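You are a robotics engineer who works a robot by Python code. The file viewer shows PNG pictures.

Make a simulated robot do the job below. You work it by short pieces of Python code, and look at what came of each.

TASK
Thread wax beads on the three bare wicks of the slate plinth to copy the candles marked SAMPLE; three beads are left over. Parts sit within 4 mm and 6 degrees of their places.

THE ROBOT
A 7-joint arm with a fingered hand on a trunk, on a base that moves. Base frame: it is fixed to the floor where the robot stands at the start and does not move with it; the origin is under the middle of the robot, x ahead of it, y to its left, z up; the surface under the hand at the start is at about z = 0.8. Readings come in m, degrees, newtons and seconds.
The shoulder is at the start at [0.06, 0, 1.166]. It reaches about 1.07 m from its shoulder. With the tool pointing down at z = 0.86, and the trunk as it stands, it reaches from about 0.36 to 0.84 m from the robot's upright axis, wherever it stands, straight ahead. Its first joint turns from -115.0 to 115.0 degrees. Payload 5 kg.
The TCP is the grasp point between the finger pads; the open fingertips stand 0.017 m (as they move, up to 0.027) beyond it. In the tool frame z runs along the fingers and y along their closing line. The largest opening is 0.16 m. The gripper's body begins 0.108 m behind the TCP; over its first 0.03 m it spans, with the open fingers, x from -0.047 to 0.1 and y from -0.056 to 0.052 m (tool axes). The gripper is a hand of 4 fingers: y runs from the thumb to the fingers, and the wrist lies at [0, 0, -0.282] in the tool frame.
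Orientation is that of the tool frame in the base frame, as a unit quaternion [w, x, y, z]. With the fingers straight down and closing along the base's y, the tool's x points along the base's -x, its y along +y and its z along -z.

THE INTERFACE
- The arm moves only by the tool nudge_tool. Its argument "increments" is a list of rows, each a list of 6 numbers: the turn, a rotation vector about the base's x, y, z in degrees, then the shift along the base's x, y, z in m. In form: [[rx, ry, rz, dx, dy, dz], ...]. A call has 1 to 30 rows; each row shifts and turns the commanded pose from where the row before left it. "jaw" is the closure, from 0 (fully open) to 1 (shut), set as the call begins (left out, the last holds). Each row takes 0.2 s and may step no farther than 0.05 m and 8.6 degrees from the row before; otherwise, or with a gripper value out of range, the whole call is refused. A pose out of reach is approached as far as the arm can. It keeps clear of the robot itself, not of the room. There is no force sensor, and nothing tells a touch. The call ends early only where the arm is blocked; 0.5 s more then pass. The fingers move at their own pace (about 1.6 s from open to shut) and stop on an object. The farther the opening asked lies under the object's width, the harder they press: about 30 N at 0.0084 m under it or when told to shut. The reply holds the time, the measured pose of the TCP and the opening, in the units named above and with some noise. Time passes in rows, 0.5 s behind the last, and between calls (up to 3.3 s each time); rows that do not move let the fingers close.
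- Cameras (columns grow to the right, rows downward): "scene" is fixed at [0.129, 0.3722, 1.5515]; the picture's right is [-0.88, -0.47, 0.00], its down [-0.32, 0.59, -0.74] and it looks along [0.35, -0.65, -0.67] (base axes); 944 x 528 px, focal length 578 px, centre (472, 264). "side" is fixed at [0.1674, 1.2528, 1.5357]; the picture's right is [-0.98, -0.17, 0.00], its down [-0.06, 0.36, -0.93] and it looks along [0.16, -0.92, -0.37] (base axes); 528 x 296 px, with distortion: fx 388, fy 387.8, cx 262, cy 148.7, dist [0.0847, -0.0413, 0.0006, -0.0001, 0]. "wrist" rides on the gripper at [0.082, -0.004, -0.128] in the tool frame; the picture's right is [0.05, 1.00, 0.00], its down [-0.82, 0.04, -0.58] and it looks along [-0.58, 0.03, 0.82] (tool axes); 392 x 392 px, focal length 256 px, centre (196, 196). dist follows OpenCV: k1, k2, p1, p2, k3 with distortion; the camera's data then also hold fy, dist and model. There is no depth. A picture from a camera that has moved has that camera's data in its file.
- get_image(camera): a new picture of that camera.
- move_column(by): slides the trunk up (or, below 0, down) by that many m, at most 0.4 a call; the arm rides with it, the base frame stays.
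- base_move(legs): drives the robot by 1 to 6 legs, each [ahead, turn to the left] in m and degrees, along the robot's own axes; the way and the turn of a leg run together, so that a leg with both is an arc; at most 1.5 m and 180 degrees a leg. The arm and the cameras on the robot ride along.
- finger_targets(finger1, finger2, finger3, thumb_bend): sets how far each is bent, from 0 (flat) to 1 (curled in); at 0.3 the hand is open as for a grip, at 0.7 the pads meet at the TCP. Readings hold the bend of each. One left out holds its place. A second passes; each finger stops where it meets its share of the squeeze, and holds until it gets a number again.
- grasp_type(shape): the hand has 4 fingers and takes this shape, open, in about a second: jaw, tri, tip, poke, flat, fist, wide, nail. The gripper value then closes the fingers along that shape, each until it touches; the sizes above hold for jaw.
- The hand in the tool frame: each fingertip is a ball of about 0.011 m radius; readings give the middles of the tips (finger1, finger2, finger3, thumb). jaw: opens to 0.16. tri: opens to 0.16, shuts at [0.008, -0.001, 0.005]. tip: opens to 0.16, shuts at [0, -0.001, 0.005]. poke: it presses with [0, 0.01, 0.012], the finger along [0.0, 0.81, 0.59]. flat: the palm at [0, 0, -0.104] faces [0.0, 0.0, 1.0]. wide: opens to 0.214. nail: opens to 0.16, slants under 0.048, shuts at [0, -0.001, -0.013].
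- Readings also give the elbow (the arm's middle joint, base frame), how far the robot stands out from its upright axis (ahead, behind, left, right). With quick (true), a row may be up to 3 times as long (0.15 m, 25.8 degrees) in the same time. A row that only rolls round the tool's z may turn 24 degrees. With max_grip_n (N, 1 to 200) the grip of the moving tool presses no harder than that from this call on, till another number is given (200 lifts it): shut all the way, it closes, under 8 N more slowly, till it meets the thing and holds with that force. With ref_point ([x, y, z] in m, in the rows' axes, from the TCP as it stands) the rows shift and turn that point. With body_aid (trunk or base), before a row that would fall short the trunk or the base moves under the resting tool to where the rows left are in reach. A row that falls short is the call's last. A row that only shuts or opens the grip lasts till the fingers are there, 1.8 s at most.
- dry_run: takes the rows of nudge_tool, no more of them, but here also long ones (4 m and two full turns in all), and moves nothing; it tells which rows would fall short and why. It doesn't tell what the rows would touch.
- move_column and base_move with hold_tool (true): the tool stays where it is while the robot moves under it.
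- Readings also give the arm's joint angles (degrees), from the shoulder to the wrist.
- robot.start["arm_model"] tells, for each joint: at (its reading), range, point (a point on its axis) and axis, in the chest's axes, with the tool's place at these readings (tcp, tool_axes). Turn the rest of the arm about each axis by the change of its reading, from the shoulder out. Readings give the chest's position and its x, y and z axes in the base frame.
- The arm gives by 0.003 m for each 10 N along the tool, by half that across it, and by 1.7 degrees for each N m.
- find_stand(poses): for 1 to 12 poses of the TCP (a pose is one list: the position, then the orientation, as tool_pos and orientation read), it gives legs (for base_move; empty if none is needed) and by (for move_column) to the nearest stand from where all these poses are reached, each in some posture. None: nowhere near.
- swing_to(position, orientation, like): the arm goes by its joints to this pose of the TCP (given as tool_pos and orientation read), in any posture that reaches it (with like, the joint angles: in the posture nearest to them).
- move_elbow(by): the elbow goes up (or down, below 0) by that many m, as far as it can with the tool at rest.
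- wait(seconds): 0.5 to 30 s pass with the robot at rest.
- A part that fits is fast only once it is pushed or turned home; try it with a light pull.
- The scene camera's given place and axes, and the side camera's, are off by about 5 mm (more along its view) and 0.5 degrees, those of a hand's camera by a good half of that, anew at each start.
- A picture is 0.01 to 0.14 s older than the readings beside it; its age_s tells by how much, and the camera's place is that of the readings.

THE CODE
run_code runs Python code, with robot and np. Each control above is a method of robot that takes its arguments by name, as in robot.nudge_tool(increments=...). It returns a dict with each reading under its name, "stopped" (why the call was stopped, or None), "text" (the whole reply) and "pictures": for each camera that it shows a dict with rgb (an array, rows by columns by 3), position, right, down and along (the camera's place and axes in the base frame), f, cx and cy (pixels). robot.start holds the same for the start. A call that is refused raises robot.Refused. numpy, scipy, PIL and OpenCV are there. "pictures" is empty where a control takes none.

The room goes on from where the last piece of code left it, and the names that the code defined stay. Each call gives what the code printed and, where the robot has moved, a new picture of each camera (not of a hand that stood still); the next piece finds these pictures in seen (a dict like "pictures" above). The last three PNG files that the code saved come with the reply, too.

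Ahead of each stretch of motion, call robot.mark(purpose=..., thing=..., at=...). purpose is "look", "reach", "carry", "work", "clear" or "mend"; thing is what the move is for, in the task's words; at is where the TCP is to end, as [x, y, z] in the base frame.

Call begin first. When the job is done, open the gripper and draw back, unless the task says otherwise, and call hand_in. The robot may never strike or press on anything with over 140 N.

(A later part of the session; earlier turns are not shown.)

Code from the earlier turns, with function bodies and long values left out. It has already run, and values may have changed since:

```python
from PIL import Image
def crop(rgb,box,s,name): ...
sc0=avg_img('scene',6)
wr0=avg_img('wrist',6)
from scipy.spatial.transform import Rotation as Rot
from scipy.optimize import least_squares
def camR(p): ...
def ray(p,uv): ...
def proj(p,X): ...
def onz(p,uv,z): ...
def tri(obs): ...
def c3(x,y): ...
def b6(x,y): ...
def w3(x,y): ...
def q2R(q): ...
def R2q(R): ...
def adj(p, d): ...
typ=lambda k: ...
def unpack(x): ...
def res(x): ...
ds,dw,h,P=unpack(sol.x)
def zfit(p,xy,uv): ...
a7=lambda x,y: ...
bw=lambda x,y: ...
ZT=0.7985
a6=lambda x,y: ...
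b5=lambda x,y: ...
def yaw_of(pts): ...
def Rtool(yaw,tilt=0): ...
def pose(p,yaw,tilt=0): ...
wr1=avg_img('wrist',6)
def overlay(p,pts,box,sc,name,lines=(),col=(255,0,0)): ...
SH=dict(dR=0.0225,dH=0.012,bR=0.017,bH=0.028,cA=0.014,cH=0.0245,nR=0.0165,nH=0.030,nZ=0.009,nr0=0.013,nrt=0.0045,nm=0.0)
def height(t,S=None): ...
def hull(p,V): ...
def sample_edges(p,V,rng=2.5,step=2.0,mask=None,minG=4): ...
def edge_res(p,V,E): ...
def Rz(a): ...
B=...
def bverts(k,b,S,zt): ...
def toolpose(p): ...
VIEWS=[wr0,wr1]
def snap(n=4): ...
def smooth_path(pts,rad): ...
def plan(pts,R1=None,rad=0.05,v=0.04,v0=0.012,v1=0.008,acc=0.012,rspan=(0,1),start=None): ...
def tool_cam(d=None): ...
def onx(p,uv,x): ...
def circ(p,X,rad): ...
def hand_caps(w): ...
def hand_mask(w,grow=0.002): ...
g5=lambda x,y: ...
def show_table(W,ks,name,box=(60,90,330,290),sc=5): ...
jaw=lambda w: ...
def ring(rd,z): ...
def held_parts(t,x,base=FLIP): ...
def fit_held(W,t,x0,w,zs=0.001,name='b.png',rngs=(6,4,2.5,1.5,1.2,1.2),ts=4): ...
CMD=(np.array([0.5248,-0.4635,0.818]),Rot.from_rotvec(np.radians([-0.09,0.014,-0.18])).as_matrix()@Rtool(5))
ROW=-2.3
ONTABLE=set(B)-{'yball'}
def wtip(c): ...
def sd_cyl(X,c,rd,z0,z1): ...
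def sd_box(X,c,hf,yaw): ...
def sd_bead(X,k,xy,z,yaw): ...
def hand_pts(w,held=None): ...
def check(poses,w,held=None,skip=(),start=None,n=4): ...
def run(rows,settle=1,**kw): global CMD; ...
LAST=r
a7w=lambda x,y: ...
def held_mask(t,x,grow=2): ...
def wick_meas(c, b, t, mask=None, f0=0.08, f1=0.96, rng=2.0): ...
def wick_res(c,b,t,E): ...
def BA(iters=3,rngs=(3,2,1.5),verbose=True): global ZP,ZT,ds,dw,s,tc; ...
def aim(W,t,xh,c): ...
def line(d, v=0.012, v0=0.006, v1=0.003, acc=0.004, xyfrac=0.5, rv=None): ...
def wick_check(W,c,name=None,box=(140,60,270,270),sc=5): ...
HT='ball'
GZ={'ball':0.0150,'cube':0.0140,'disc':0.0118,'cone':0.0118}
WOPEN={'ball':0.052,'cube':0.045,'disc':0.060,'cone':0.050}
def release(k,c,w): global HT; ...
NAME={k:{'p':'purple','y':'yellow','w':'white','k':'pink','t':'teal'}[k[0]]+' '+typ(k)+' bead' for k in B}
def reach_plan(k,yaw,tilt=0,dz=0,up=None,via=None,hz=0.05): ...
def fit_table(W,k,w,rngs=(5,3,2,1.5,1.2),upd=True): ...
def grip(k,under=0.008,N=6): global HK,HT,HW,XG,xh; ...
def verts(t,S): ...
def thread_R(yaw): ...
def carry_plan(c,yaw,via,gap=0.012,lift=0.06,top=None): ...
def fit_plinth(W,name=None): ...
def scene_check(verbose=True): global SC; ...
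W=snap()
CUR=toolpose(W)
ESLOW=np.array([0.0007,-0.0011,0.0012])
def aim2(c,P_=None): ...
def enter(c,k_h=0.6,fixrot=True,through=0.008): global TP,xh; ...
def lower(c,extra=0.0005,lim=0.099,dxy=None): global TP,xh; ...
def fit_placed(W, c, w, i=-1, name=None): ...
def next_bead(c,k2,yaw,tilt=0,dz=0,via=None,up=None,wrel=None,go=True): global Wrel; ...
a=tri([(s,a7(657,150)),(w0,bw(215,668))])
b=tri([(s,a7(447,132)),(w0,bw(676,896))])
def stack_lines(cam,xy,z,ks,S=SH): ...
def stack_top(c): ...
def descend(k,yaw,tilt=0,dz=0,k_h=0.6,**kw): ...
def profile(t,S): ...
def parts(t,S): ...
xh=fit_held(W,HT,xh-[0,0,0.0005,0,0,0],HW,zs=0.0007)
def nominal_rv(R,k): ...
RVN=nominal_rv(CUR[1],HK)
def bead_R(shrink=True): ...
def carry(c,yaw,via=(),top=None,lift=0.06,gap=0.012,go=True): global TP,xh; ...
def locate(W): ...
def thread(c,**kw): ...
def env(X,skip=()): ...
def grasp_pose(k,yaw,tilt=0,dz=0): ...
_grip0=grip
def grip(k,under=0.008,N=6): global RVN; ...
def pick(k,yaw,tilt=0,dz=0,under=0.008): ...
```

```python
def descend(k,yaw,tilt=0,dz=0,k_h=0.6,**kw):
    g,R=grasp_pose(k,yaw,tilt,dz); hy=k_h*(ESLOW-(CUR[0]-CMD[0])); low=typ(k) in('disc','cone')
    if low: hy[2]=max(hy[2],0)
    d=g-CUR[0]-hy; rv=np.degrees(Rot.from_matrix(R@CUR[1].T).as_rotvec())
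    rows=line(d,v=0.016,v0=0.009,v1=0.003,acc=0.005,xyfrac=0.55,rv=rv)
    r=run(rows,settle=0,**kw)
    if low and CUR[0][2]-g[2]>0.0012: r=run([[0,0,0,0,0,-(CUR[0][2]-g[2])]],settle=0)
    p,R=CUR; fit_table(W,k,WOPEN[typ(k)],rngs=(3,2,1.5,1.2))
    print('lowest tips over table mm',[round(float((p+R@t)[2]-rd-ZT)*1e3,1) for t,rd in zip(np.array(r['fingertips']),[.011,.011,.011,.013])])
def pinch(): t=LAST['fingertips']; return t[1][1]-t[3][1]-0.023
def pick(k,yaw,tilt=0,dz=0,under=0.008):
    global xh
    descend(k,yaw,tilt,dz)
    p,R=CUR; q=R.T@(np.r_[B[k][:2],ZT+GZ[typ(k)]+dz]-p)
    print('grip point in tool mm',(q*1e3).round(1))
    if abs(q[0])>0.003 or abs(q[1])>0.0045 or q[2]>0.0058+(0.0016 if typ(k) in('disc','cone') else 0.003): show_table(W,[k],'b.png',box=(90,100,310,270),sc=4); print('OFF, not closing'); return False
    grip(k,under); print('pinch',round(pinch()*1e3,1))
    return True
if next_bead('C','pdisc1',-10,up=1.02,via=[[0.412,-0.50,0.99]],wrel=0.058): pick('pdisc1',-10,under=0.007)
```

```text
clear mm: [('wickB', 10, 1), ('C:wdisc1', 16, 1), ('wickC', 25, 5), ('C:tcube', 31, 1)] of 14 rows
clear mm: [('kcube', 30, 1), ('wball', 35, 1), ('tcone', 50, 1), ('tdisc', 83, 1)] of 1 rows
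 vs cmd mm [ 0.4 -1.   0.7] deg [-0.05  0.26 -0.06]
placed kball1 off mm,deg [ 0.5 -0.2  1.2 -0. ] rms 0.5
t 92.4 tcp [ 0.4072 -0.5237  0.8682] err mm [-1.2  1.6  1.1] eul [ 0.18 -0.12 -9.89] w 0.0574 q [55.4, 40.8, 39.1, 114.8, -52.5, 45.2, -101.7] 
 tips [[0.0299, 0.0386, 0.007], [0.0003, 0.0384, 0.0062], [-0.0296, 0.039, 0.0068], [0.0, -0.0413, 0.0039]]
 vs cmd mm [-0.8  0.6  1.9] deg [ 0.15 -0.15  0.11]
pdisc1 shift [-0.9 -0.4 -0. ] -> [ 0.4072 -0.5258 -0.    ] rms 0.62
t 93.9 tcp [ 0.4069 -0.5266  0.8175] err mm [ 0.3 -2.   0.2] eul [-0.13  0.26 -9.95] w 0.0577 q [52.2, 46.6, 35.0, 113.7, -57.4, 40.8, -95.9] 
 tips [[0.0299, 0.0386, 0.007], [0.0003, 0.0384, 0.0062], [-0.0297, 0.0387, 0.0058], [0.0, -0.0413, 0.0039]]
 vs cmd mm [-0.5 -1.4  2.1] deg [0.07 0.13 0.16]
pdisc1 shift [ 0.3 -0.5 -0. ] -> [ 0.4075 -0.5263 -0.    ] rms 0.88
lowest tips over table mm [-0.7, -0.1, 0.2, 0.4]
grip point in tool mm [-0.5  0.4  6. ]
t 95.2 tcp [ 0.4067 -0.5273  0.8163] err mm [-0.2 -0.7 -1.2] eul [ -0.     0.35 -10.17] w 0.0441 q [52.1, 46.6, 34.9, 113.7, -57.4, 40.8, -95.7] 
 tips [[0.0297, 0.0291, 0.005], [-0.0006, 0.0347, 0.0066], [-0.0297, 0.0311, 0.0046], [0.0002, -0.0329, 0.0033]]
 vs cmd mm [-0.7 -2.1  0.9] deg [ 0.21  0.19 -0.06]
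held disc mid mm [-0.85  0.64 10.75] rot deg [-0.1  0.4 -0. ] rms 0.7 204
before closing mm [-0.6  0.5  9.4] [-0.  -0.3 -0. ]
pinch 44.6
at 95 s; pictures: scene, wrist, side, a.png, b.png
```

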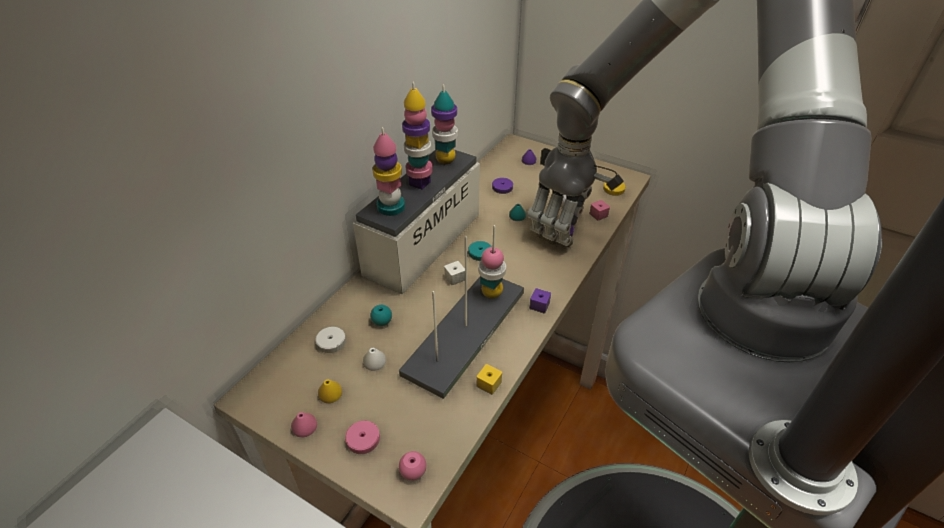

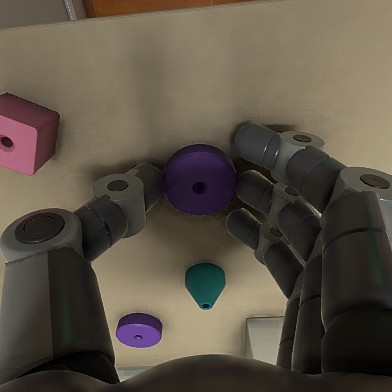

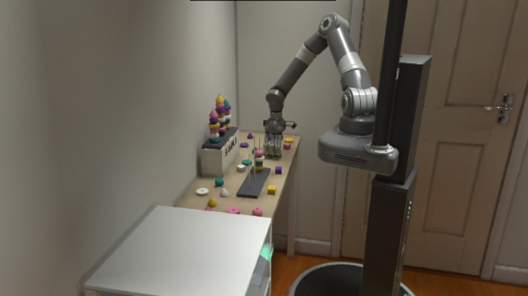

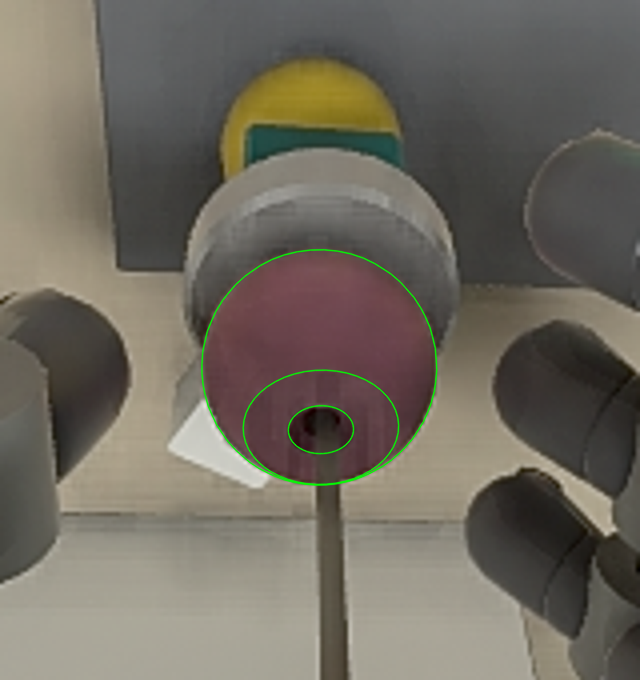

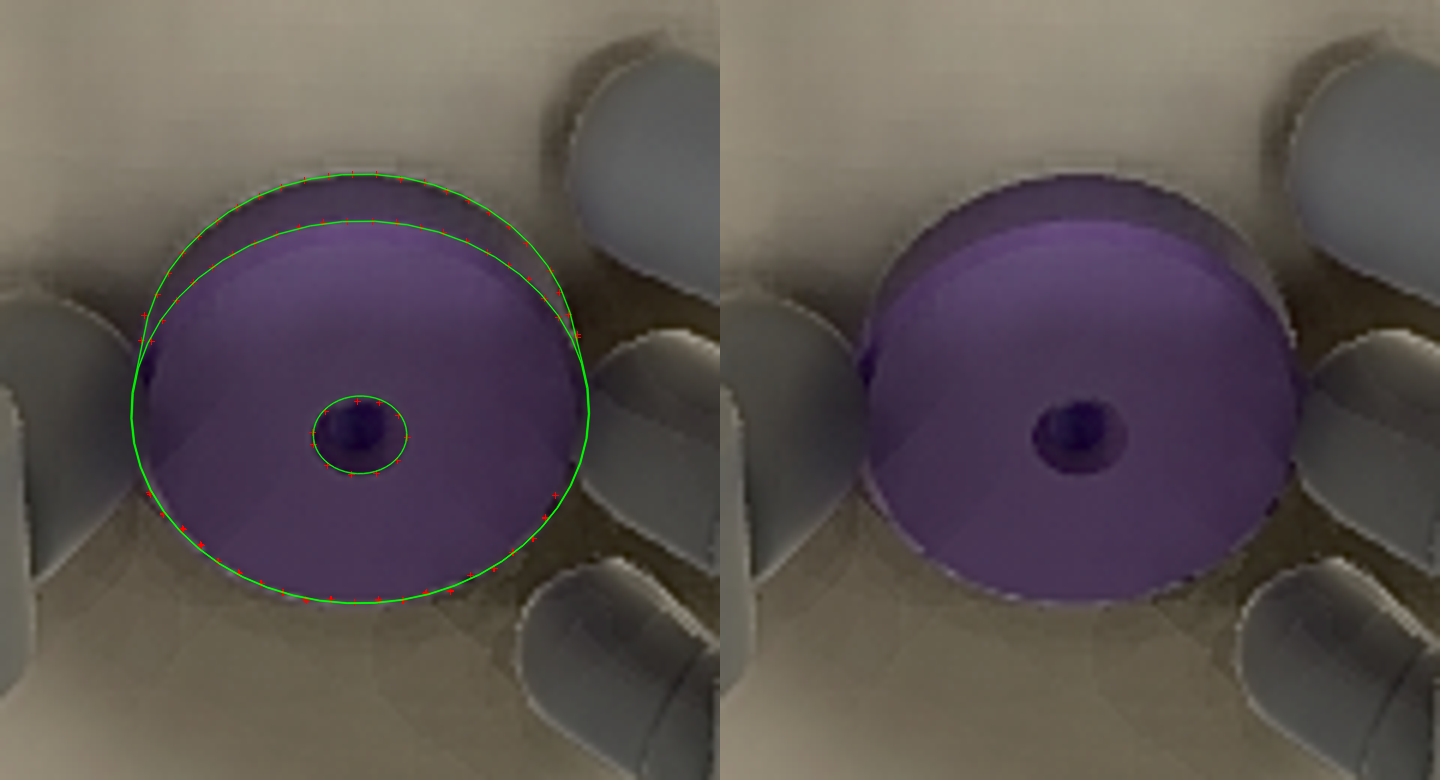

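```python
GZ['disc']=0.0117; GZ['cone']=0.0117
def place(c,yaw,via=(),top=None,lift=0.06):
    x0=xh.copy()
    if not carry(c,yaw,via,top,lift): return False
    bot,mid,ax,Rb=aim2(c); d=xh-x0
    if np.linalg.norm((bot-wtip(c))[:2])>0.004 or np.degrees(np.abs(ax[:2]).max())>3.5 or abs(d[2])>0.003 or bot[2]-wtip(c)[2]<0.005: print('CHECK FIRST'); return False
    return thread(c)
place('C',ROW,via=[[0.42,-0.45,1.02]],top=1.035)
```

```text
clear mm: [('wickC', 13, 15), ('wickB', 28, 15), ('kcube', 36, 1), ('wball', 41, 1)] of 15 rows
t 98.6 tcp [ 0.4448 -0.2844  1.001 ] err mm [0.7 2.3 0.4] eul [ 0.09  0.55 -2.37] w 0.0424 q [48.0, 18.5, 60.9, 126.2, -36.8, 55.1, -95.0] 
 tips [[0.0301, 0.0272, 0.0049], [-0.0006, 0.0347, 0.0066], [-0.0299, 0.03, 0.0055], [0.0002, -0.0329, 0.0033]]
 vs cmd mm [0.  0.2 1.3] deg [ 0.1   0.19 -0.07]
held disc mid mm [-1.24  0.85 11.38] rot deg [ 1.8 -0.3 -0. ] rms 0.42 203
cam fix deg [-0.03 -0.16 -0.07] mm [-0.2  0.3 -0.5] | res {'plinth': 0.46, 'tcone': 0.1, 'pcube': 0.42, 'ycube': 0.25, 'tdisc': 0.13} {'A': 0.08}
 true tcp minus reported mm [-0.  -0.7  0.6]
AIM bottom-tip mm [-0.1  0.7 12. ] mid [-0.1  0.8] lean [0.2 0.7] yaw-row 
moved in hand mm [-0.4  0.2  0.6] deg [ 1.9 -0.7 -0. ]
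AIM bottom-tip mm [-0.1  0.7 12. ] mid [-0.1  0.8] lean [0.2 0.7] yaw-row 
AIM bottom-tip mm [-0.1  0.7 12. ] mid [-0.1  0.8] lean [0.2 0.7] yaw-row 
corr mm [-0.3  0.1] rot [ 0. -0.  0.]
t 100.4 tcp [ 0.445  -0.2851  0.9669] err mm [ 0.5 -0.7 -1. ] eul [ 0.03  0.45 -2.45] w 0.0424 q [43.4, 22.5, 56.4, 127.7, -41.0, 50.5, -89.0] 
 tips [[0.0301, 0.0272, 0.0049], [-0.0006, 0.0347, 0.0066], [-0.0299, 0.03, 0.0055], [0.0002, -0.0329, 0.0033]]
 vs cmd mm [ 0.5 -0.5  0.3] deg [ 0.04  0.1  -0.15]
held disc mid mm [-1.27  0.85 11.44] rot deg [ 1.7 -0.2 -0. ] rms 0.42 198
cam fix deg [-0.02 -0.01 -0.02] mm [-0.2  0.3 -2.3] | res {'plinth': 0.36, 'tcone': 0.09, 'pcube': 0.46, 'ycube': 0.18, 'tdisc': 0.08} {'A': 0.09}
 true tcp minus reported mm [-1.  -0.2  2.1]
AIM bottom-tip mm [ -0.4   0.5 -21.5] mid [-0.4  0.5] lean [0.1 0.5] yaw-row 
moved in hand mm [-0.  -0.   0.1] deg [-0.1  0.  -0. ]
AIM bottom-tip mm [ -0.4   0.5 -21.5] mid [-0.4  0.5] lean [0.1 0.5] yaw-row 
down mm -31.5 left to slide 0.0
t 101.6 tcp [ 0.4449 -0.2865  0.9366] err mm [-0.2 -1.   1.2] eul [ 0.06  0.51 -2.31] w 0.0427 q [40.3, 26.7, 53.1, 128.5, -45.9, 46.9, -83.0] 
 tips [[0.0301, 0.0272, 0.0049], [-0.0006, 0.0347, 0.0066], [-0.0299, 0.03, 0.0055], [0.0002, -0.0329, 0.0033]]
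 vs cmd mm [ 0.3 -1.5  1.5] deg [ 0.07  0.16 -0.01]
held disc mid mm [-1.2   0.84 11.35] rot deg [ 1.5 -0.  -0. ] rms 0.47 200
cam fix deg [-0.02  0.03  0.06] mm [ 0.6 -0.1 -1.6] | res {'plinth': 0.36, 'pcube': 0.32, 'ycube': 0.15, 'tdisc': 0.2} {'A': -0.41}
 true tcp minus reported mm [-0.9  0.7  1.3]
AIM bottom-tip mm [ -0.6   0.  -52.1] mid [-0.5  0.1] lean [0.2 0.2] yaw-row 
gap to stack mm 1.9 moved in hand mm [ 0.1 -0.  -0.1] deg [-0.2  0.2 -0. ]
at 102 s; pictures: scene, wrist, side, a.png, b.png
```

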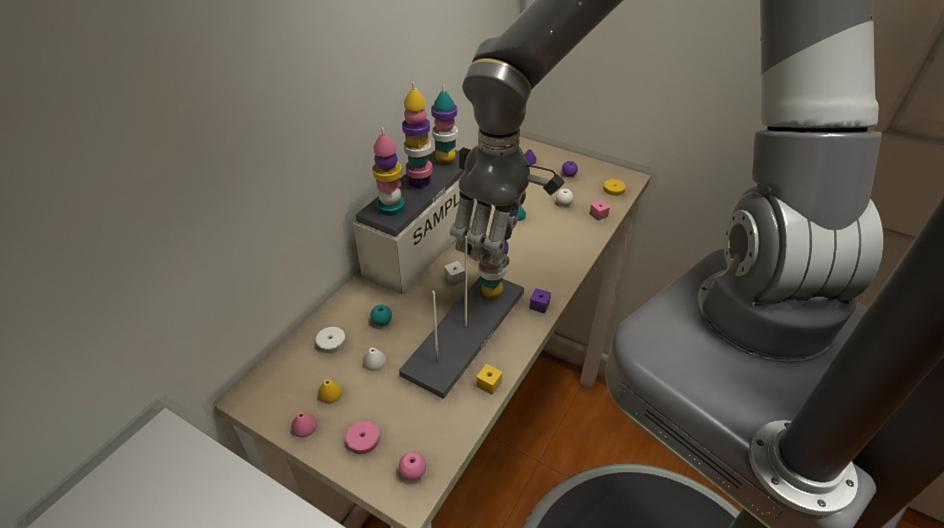

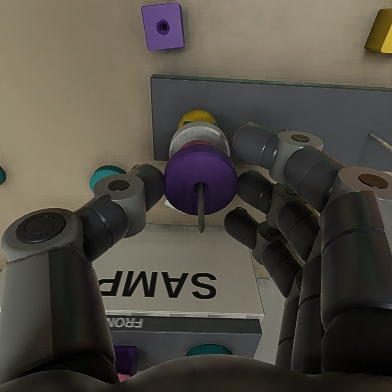

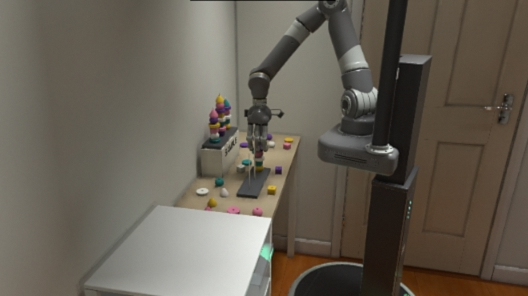

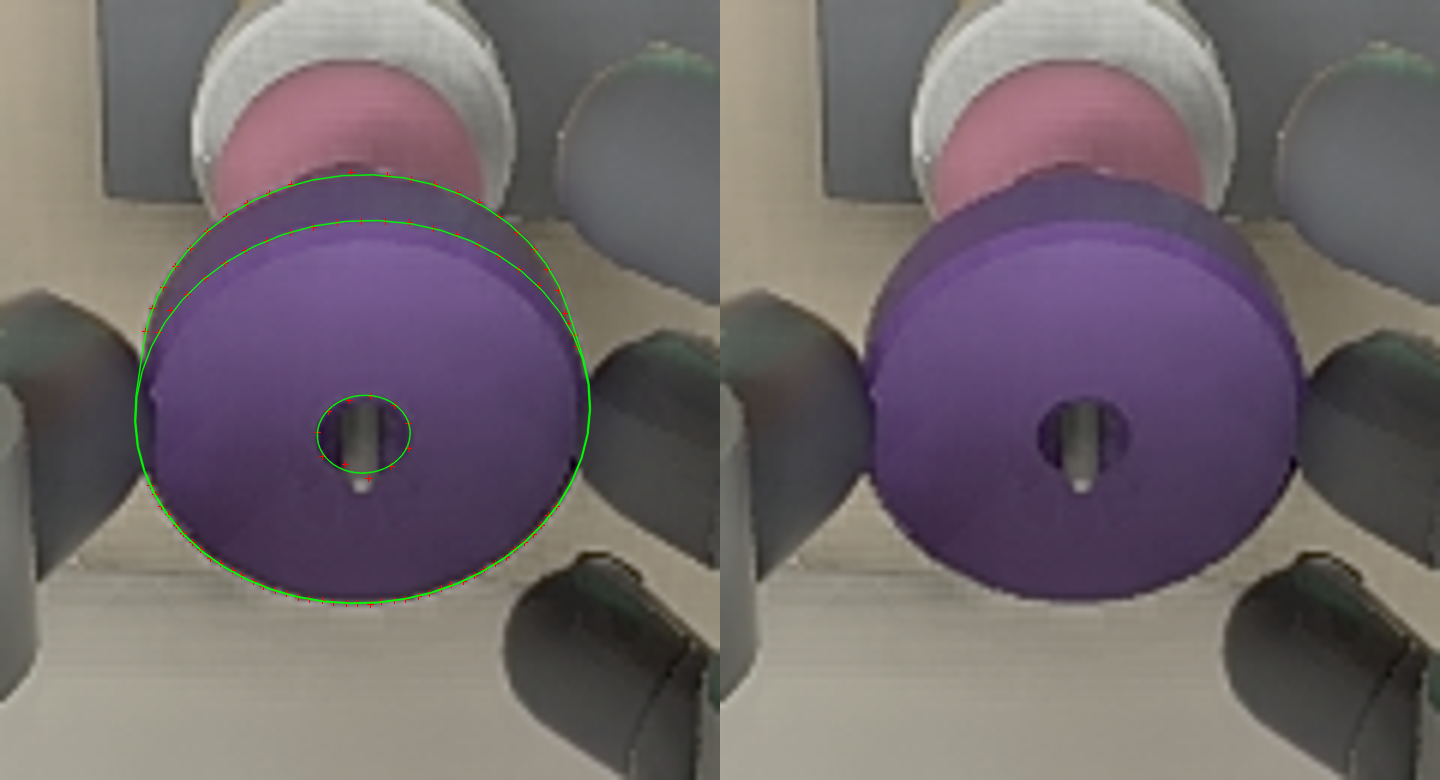

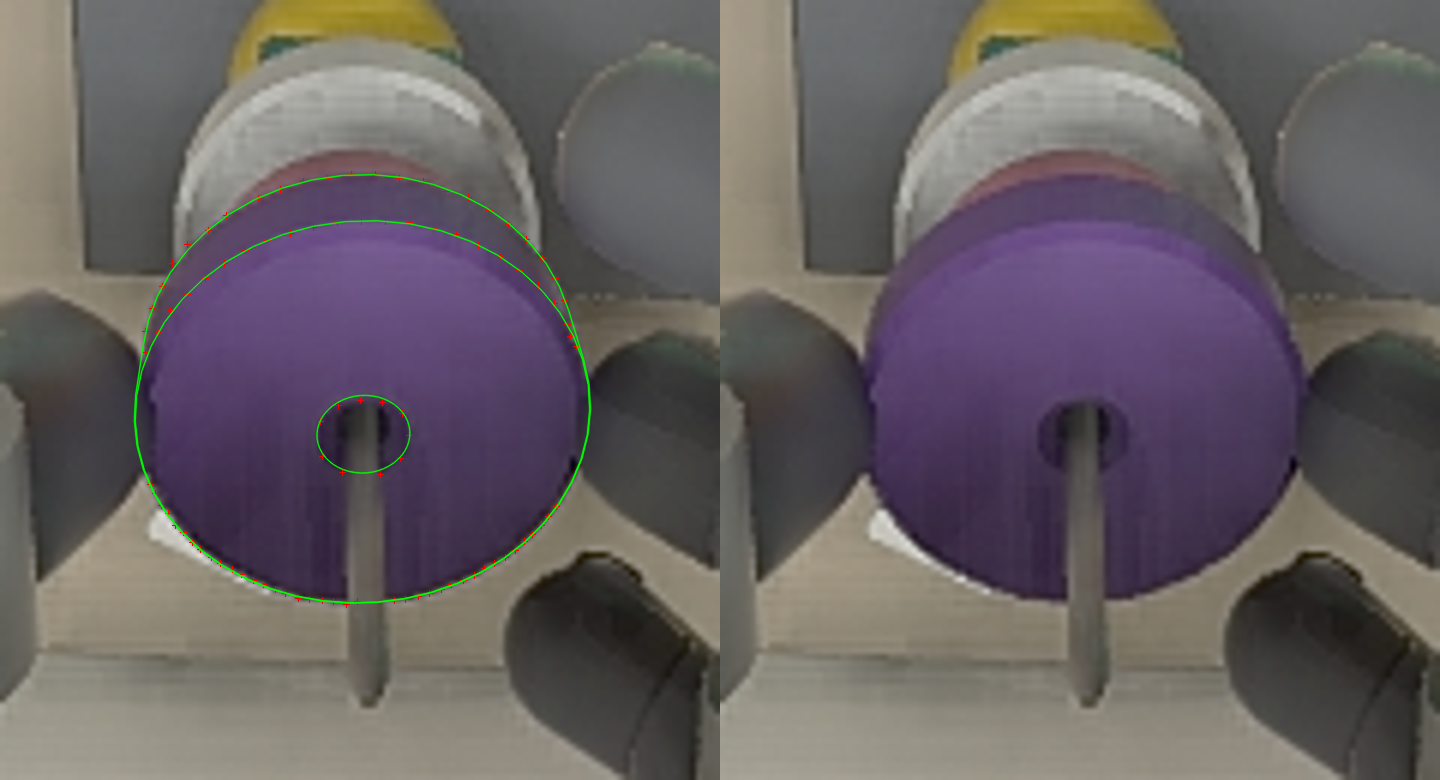

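```python
_profile1=profile
def profile(t,S):
    if t=='cone':
        R,H,Z,r0,rt,m=S['nR'],S['nH'],S['nZ'],S['nr0'],S['nrt'],S['nm']
        lo=[(R-(R-r0)*(1-u)**2,Z*u) for u in (0,.33,.66,1)]
        p0=np.array([R,Z]); p1=np.array([R,Z+m]); p2=np.array([rt,H])
        return np.array(lo+[(1-u)**2*p0+2*u*(1-u)*p1+u*u*p2 for u in np.linspace(0,1,9)[1:]])
    return _profile1(t,S)
S=dict(SH); S.update(nR=0.0177,nH=0.030,nZ=0.005,nr0=0.015,nm=0.006)
obs=[(adj(wr0,dw),'sC'),(adj(wr1,dw),'sC'),(adj(wr0,dw),'sB'),(adj(wr1,dw),'sB'),(adj(VIEWS[4],dw),'tcone'),(adj(VIEWS[3],dw),'tcone'),(adj(VIEWS[6],dw),'ycone'),(adj(VIEWS[5],dw),'tcone'),(adj(sc0,ds),'sB')]
tops={'sC':a[0],'sB':b[0],'tcone':np.r_[0.5119,-0.5323,0.829],'ycone':np.r_[B['ycone'][:2],0.829]}; tops['tcone'][:2]=B['tcone'][:2]
ks=['nR','nH','nZ','nr0','nm','nrt']; x=np.r_[[S[k] for k in ks],np.concatenate([tops[k] for k in tops])]; x0=x.copy()
def up(x):
    S2=dict(S); S2.update(zip(ks,x[:6])); return S2,{k:x[6+3*i:9+3*i] for i,k in enumerate(tops)}
for rg in(2.5,1.5,1.2):
    S2,T=up(x); ED=[]
    for c,k in obs:
        for pn,V in parts('cone',S2).items():
            if pn!='sil' and k[0]=='s': continue
            ED.append((c,k,pn,sample_edges(c,V+T[k]-[0,0,S2['nH']],rg,mask=c.get('mask') if k[0]!='s' else None,step=2)))
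    def f(x):
        S2,T=up(x); PT=parts('cone',S2)
        return np.concatenate([edge_res(c,PT[pn]+T[k]-[0,0,S2['nH']],E)*np.sqrt(E[:,7])/0.5 for c,k,pn,E in ED]+[(x-x0)/0.002,[(T[k][2]-S2['nH']-ZT)/0.0007 for k in('tcone','ycone')]])
    x=least_squares(f,x,x_scale=.001,loss='cauchy').x
S2,T=up(x); print({k:round(S2[k]*1e3,1) for k in ks},T); print((profile('cone',S2)*1e3).round(1))
ims=[]
for c,k in [obs[0],obs[2],obs[4],obs[6]]:
    hv,uv=hull(c,verts('cone',S2)+T[k]-[0,0,S2['nH']]); m=uv.mean(0).astype(int); hw=25 if k[0]=='s' else 50
    ims.append(overlay(c,[],(m[0]-hw,m[1]-hw,m[0]+hw,m[1]+hw),200//hw,None,[uv[hv]]))
Image.fromarray(np.hstack(ims)).save('a.png')
```

```text
{'nR': np.float64(17.7), 'nH': np.float64(28.4), 'nZ': np.float64(8.1), 'nr0': np.float64(17.8), 'nm': np.float64(-0.4), 'nrt': np.float64(5.4)} {'sC': array([ 0.63265043, -0.44712882,  1.08801456]), 'sB': array([ 0.63735235, -0.35941349,  1.12728175]), 'tcone': array([ 0.51135761, -0.53292888,  0.82834228]), 'ycone': array([0.57269454, 0.01452454, 0.82903097])}
[[17.8  0. ]
 [17.7  2.7]
 [17.7  5.3]
 [17.7  8.1]
 [17.5  8.3]
 [16.9  9.2]
 [15.9 10.7]
 [14.6 13. ]
 [12.9 15.8]
 [10.8 19.3]
 [ 8.3 23.5]
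 [ 5.4 28.4]]
at 102 s; pictures: a.png
```

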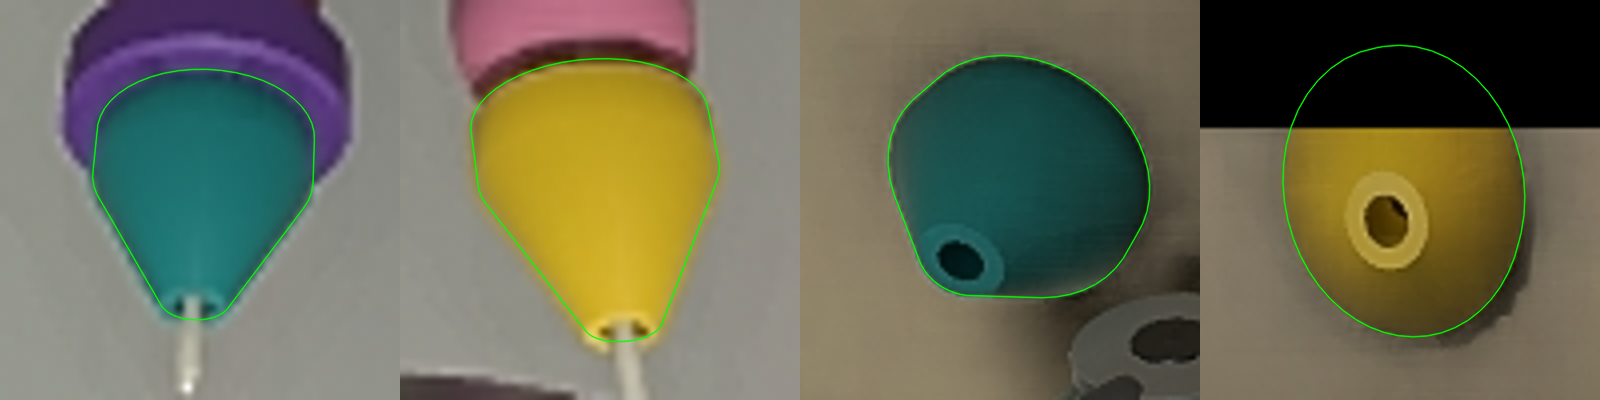

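```python
SH.update(nR=0.0177,nH=0.0286,nZ=0.008,nr0=0.0176,nm=0.0002,nrt=0.0054); GZ['cone']=0.0112
if next_bead('C','tcone',-10,up=1.02,via=[[0.49,-0.50,0.99]],wrel=0.055): pick('tcone',-10,under=0.009)
```

```text
clear mm: [('wickB', 10, 1), ('box', 15, 13), ('C:kball1', 21, 1), ('wickC', 24, 4)] of 13 rows
clear mm: [('box', 15, 1), ('wball', 46, 1), ('pdisc2', 52, 1), ('sample-0.45', 52, 1)] of 1 rows
 vs cmd mm [ 0.3 -1.5  2. ] deg [0.03 0.11 0.01]
placed pdisc1 off mm,deg [-0.2 -0.1  1.9 -0. ] rms 0.36
t 106.0 tcp [ 0.5118 -0.5316  0.8673] err mm [ 0.3  1.5 -1. ] eul [  0.04   0.34 -10.15] w 0.0504 q [44.6, 49.6, 38.7, 97.7, -54.7, 55.7, -102.2] 
 tips [[0.0301, 0.0354, 0.0066], [0.0, 0.036, 0.0059], [-0.0301, 0.0351, 0.0067], [0.0002, -0.037, 0.0036]]
 vs cmd mm [ 0.7 -0.   1. ] deg [ 0.1   0.32 -0.15]
tcone shift [-0.6 -1.1 -0. ] -> [ 0.5107 -0.5338  0.    ] rms 0.44
t 107.5 tcp [ 0.51   -0.5343  0.8167] err mm [-1.  -1.3 -0.5] eul [  0.11  -0.29 -10.07] w 0.0509 q [43.7, 54.6, 36.6, 97.4, -57.8, 50.5, -98.1] 
 tips [[0.0301, 0.0354, 0.0066], [0.0, 0.036, 0.0059], [-0.0301, 0.0351, 0.0067], [0.0002, -0.037, 0.0036]]
 vs cmd mm [-0.4 -1.3  0.5] deg [ 0.16  0.01 -0.22]
tcone shift [-0.6 -0.5 -0. ] -> [ 0.5101 -0.5343  0.    ] rms 0.4
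lowest tips over table mm [-1.3, -0.4, -1.1, -0.3]
grip point in tool mm [-0.1 -0.   5.2]
t 108.6 tcp [ 0.5103 -0.5345  0.8165] err mm [ 0.2 -0.2 -0.2] eul [  0.07  -0.36 -10.08] w 0.0315 q [43.7, 54.5, 36.6, 97.4, -57.8, 50.3, -97.9] 
 tips [[0.0301, 0.025, 0.0059], [0.0006, 0.0268, 0.0058], [-0.0296, 0.0244, 0.0061], [-0.0004, -0.027, 0.003]]
 vs cmd mm [-0.1 -1.5  0.3] deg [ 0.11 -0.05 -0.24]
held cone mid mm [0.26 0.61 1.7 ] rot deg [ 0.7  0.2 -0. ] rms 0.41 111
before closing mm [0.2 0.5 1.9] [ 0.1  0.4 -0. ]
pinch 30.8
at 109 s; pictures: scene, wrist, side, a.png, b.png
```

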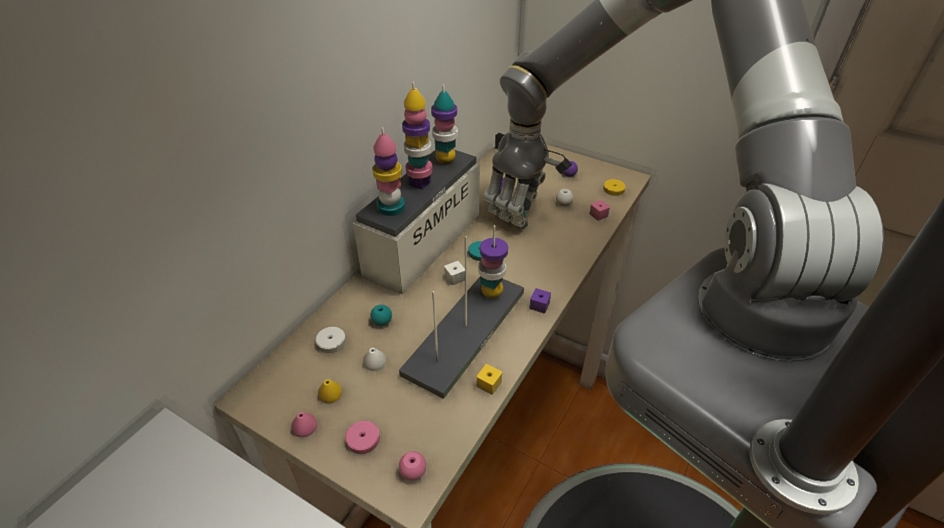

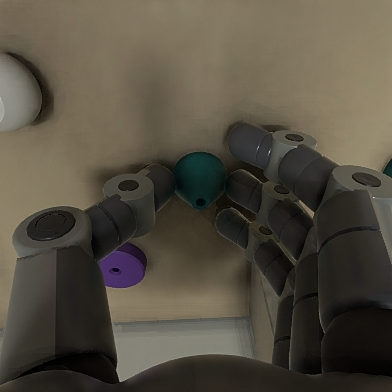

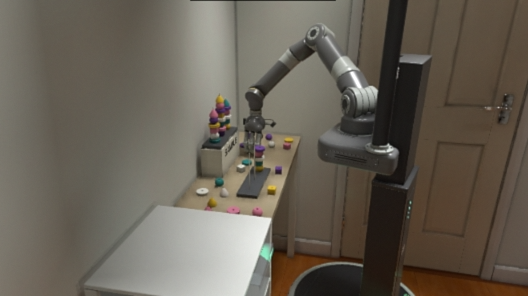

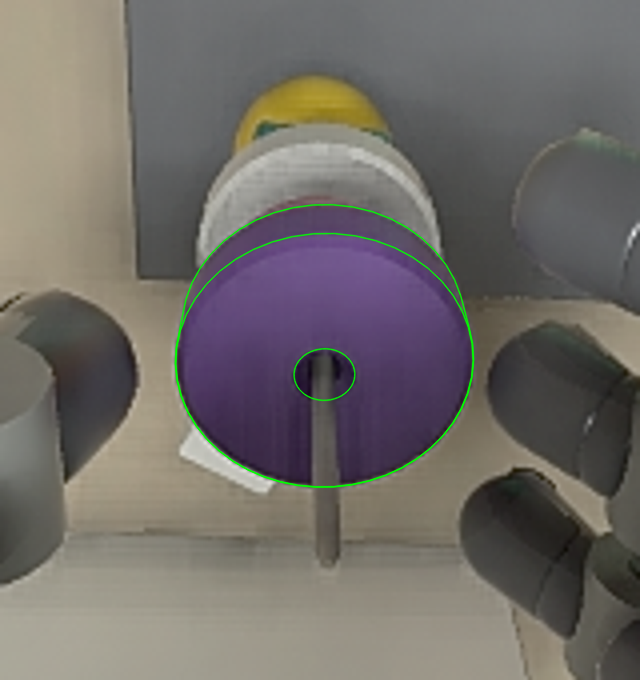

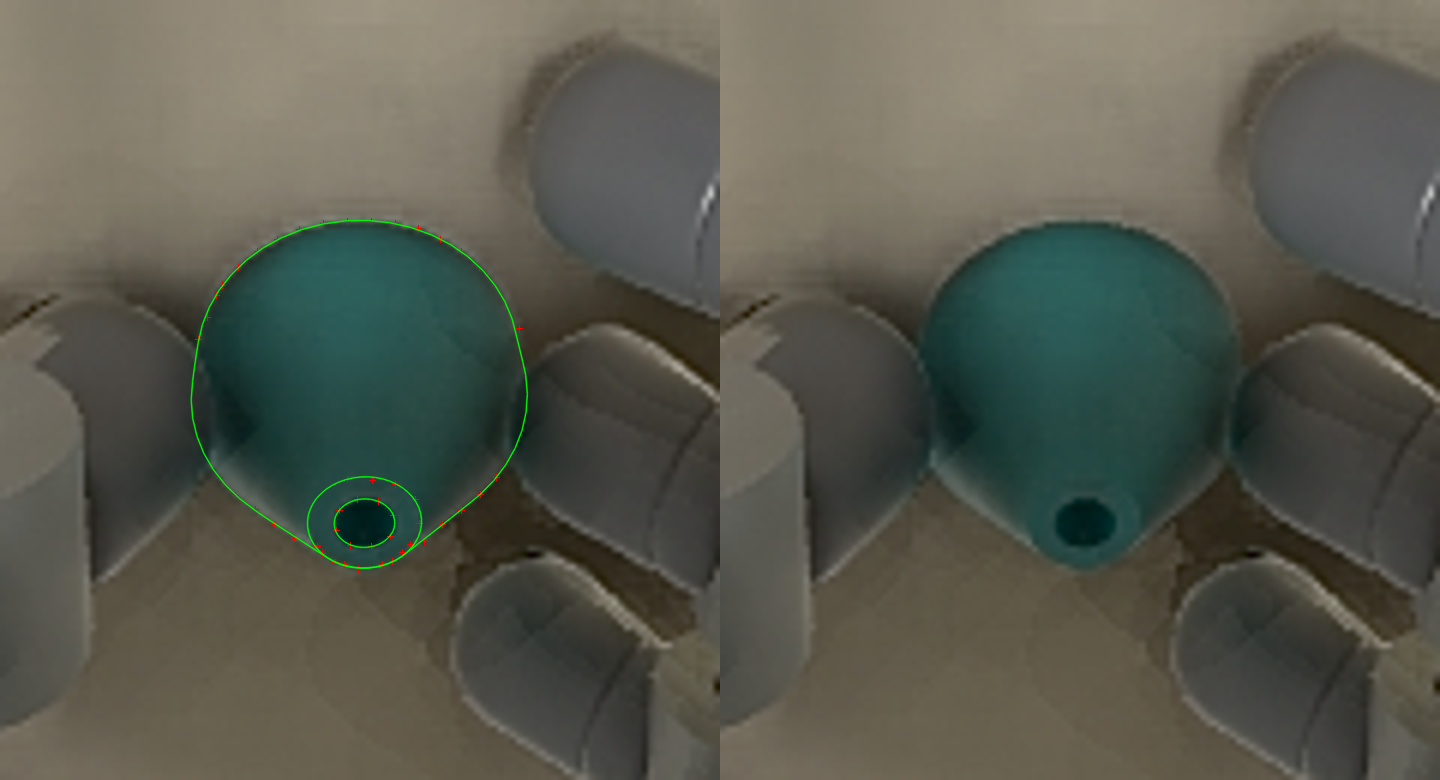

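```python
robot.mark(purpose='carry',thing=NAME[HK]+' to the right wick',at=[0.446,-0.285,0.948])
x0=xh.copy(); run([[0,0,0,0,0,0.003],[0,0,0,0,0,0.006]],settle=1); xh=fit_held(W,HT,xh,HW,zs=0.002); print((xh-x0)*[1e3,1e3,1e3,57,57,57],pinch())
```

```text
t 109.7 tcp [ 0.5099 -0.5348  0.8254] err mm [-0.4 -0.3 -0.1] eul [  0.11  -0.42 -10.13] w 0.0287 q [44.0, 53.6, 37.1, 97.6, -57.4, 51.1, -98.6] 
 tips [[0.0301, 0.0243, 0.0058], [0.0005, 0.024, 0.006], [-0.03, 0.0231, 0.0063], [-0.0004, -0.0244, 0.0029]]
 vs cmd mm [-0.5 -1.8  0.2] deg [ 0.14 -0.11 -0.28]
held cone mid mm [ 1.64 -1.04 10.22] rot deg [ 0.2  0.3 -0. ] rms 0.63 116
[ 1.38744542e+00 -1.65419509e+00  8.52214648e+00 -5.22868903e-01
  9.50139497e-02  3.35285440e-06] 0.0254
at 110 s; pictures: scene, wrist, side, b.png
```

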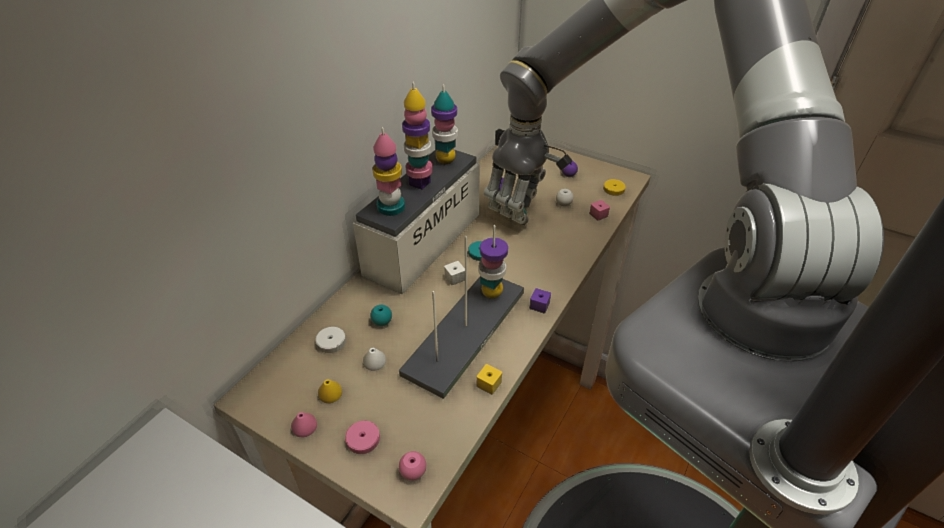

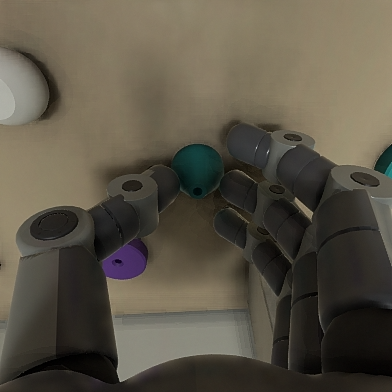

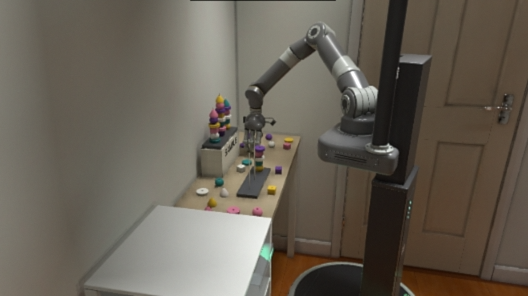

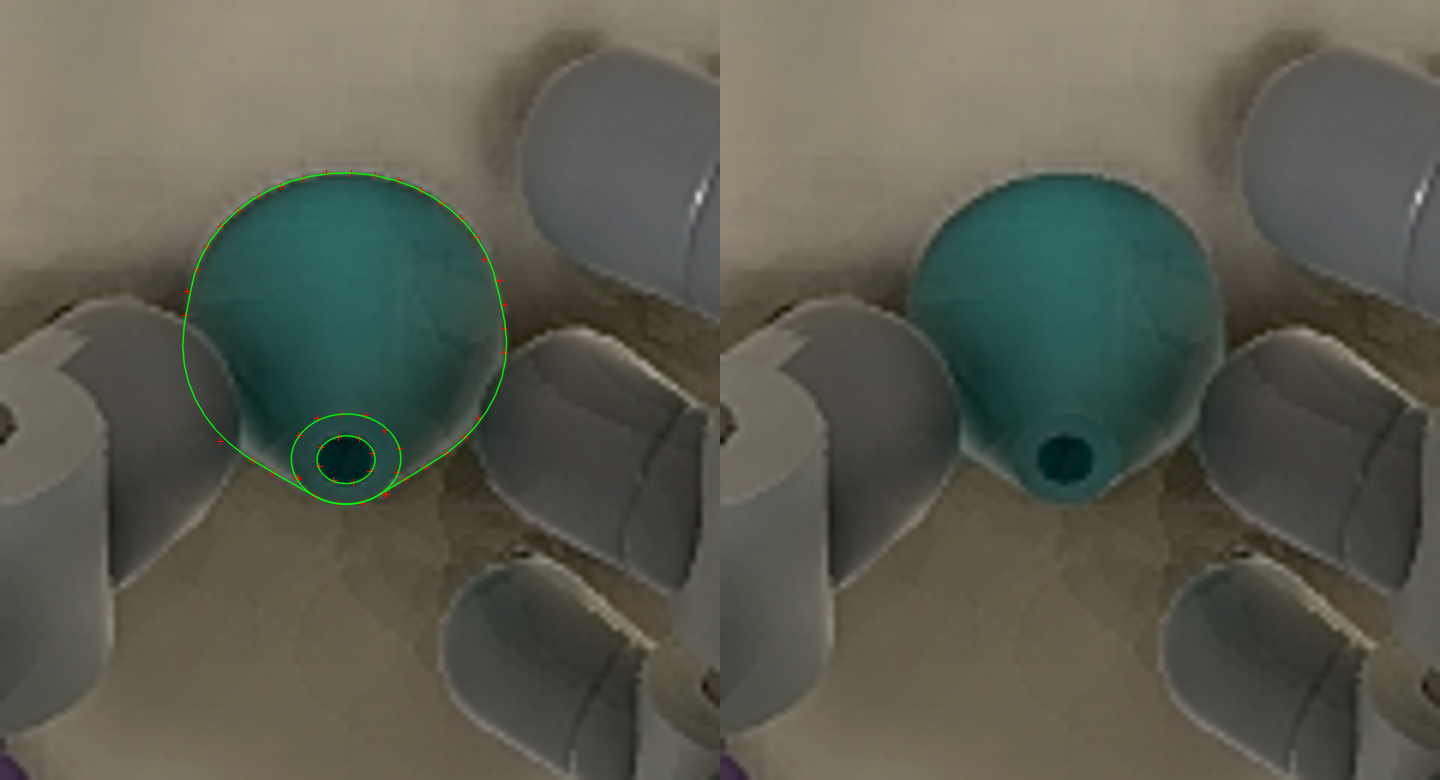

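```python
ONTABLE.add('tcone'); HT=None
robot.mark(purpose='mend',thing='teal cone bead (grip anew with the nails)',at=[0.510,-0.5345,0.845])
run([[0,0,0,0,0,0.008],[0,0,0,0,0,0.012]],settle=0,jaw=jaw(0.05))
r=robot.grasp_type(shape='nail'); print(r['text'])
r=run(np.zeros((1,6)),settle=0,jaw=jaw(0.045)); print(r['text'])
crop((255*(W['rgb']/255.)**0.7).astype(np.uint8),(0,60,392,330),4,'a.png')
```

```text
t 110.6 tcp [ 0.5097 -0.5344  0.8464] err mm [-0.2  0.4  1. ] eul [  0.12  -0.42 -10.08] w 0.0511 q [44.9, 51.5, 38.1, 98.1, -56.3, 52.8, -100.1] 
 tips [[0.0296, 0.0364, 0.0055], [-0.0002, 0.0363, 0.006], [-0.0307, 0.0357, 0.0061], [-0.0001, -0.0384, 0.0033]]
 vs cmd mm [-0.7 -1.4  1.2] deg [ 0.15 -0.12 -0.24]
time: 111.5
tool_pos: [0.5089, -0.5324, 0.8466]
orientation: [0.004, 0.088, 0.996, 0.0]
gripper_width: 0.1594
shape: nail
bend: [0.09, 0.31, 0.1, 0.31]
fingertips: [[0.0303, 0.1157, -0.008], [0.0001, 0.0891, 0.0071], [-0.0297, 0.1161, -0.0079], [-0.0007, -0.0905, 0.0052]]
joint angles: [44.8, 51.6, 38.1, 98.1, -56.3, 52.9, -100.2]
elbow: [0.2094, -0.4756, 1.3794]
trunk travel left (down, up): [-0.775, 0.215]
robot x, y, heading: [-0.0051, -0.1739, -20.1]
stands out: [0.666, 0.302, 0.345, 0.345]
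chest position: [-0.0073, -0.1731, 1.1672]
chest axes: [[0.9398, -0.3417, -0.0001], [0.3417, 0.9398, 0.0001], [0.0001, -0.0001, 1.0]]
t 114.4 tcp [ 0.5101 -0.5343  0.8461] err mm [ 0.4  0.1 -0.3] eul [  0.16  -0.4  -10.06] w 0.0467 q [44.8, 51.6, 38.1, 98.1, -56.3, 52.9, -100.2] 
 tips [[0.03, 0.1228, -0.0139], [0.0002, 0.0321, -0.0115], [-0.0301, 0.1247, -0.0151], [0.0004, -0.037, -0.0117]]
 vs cmd mm [-0.3 -1.3  0.9] deg [ 0.19 -0.1  -0.22]
time: 114.4
tool_pos: [0.5089, -0.5324, 0.8466]
orientation: [0.004, 0.088, 0.996, 0.0]
gripper_width: 0.0467
shape: nail
bend: [0.03, 0.63, 0.01, 0.5]
fingertips: [[0.03, 0.1228, -0.0139], [0.0002, 0.0321, -0.0115], [-0.0301, 0.1247, -0.0151], [0.0004, -0.037, -0.0117]]
joint angles: [44.8, 51.6, 38.1, 98.1, -56.3, 52.9, -100.2]
elbow: [0.2104, -0.4742, 1.3816]
joints allow a turn about the tool's z of: [360.0, -80.0]
trunk travel left (down, up): [-0.775, 0.215]
robot x, y, heading: [-0.0051, -0.1739, -20.1]
stands out: [0.666, 0.302, 0.345, 0.345]
chest position: [-0.0073, -0.173, 1.1672]
chest axes: [[0.9398, -0.3417, -0.0001], [0.3417, 0.9398, 0.0], [0.0001, -0.0001, 1.0]]
at 114 s; pictures: scene, wrist, side, a.png
```

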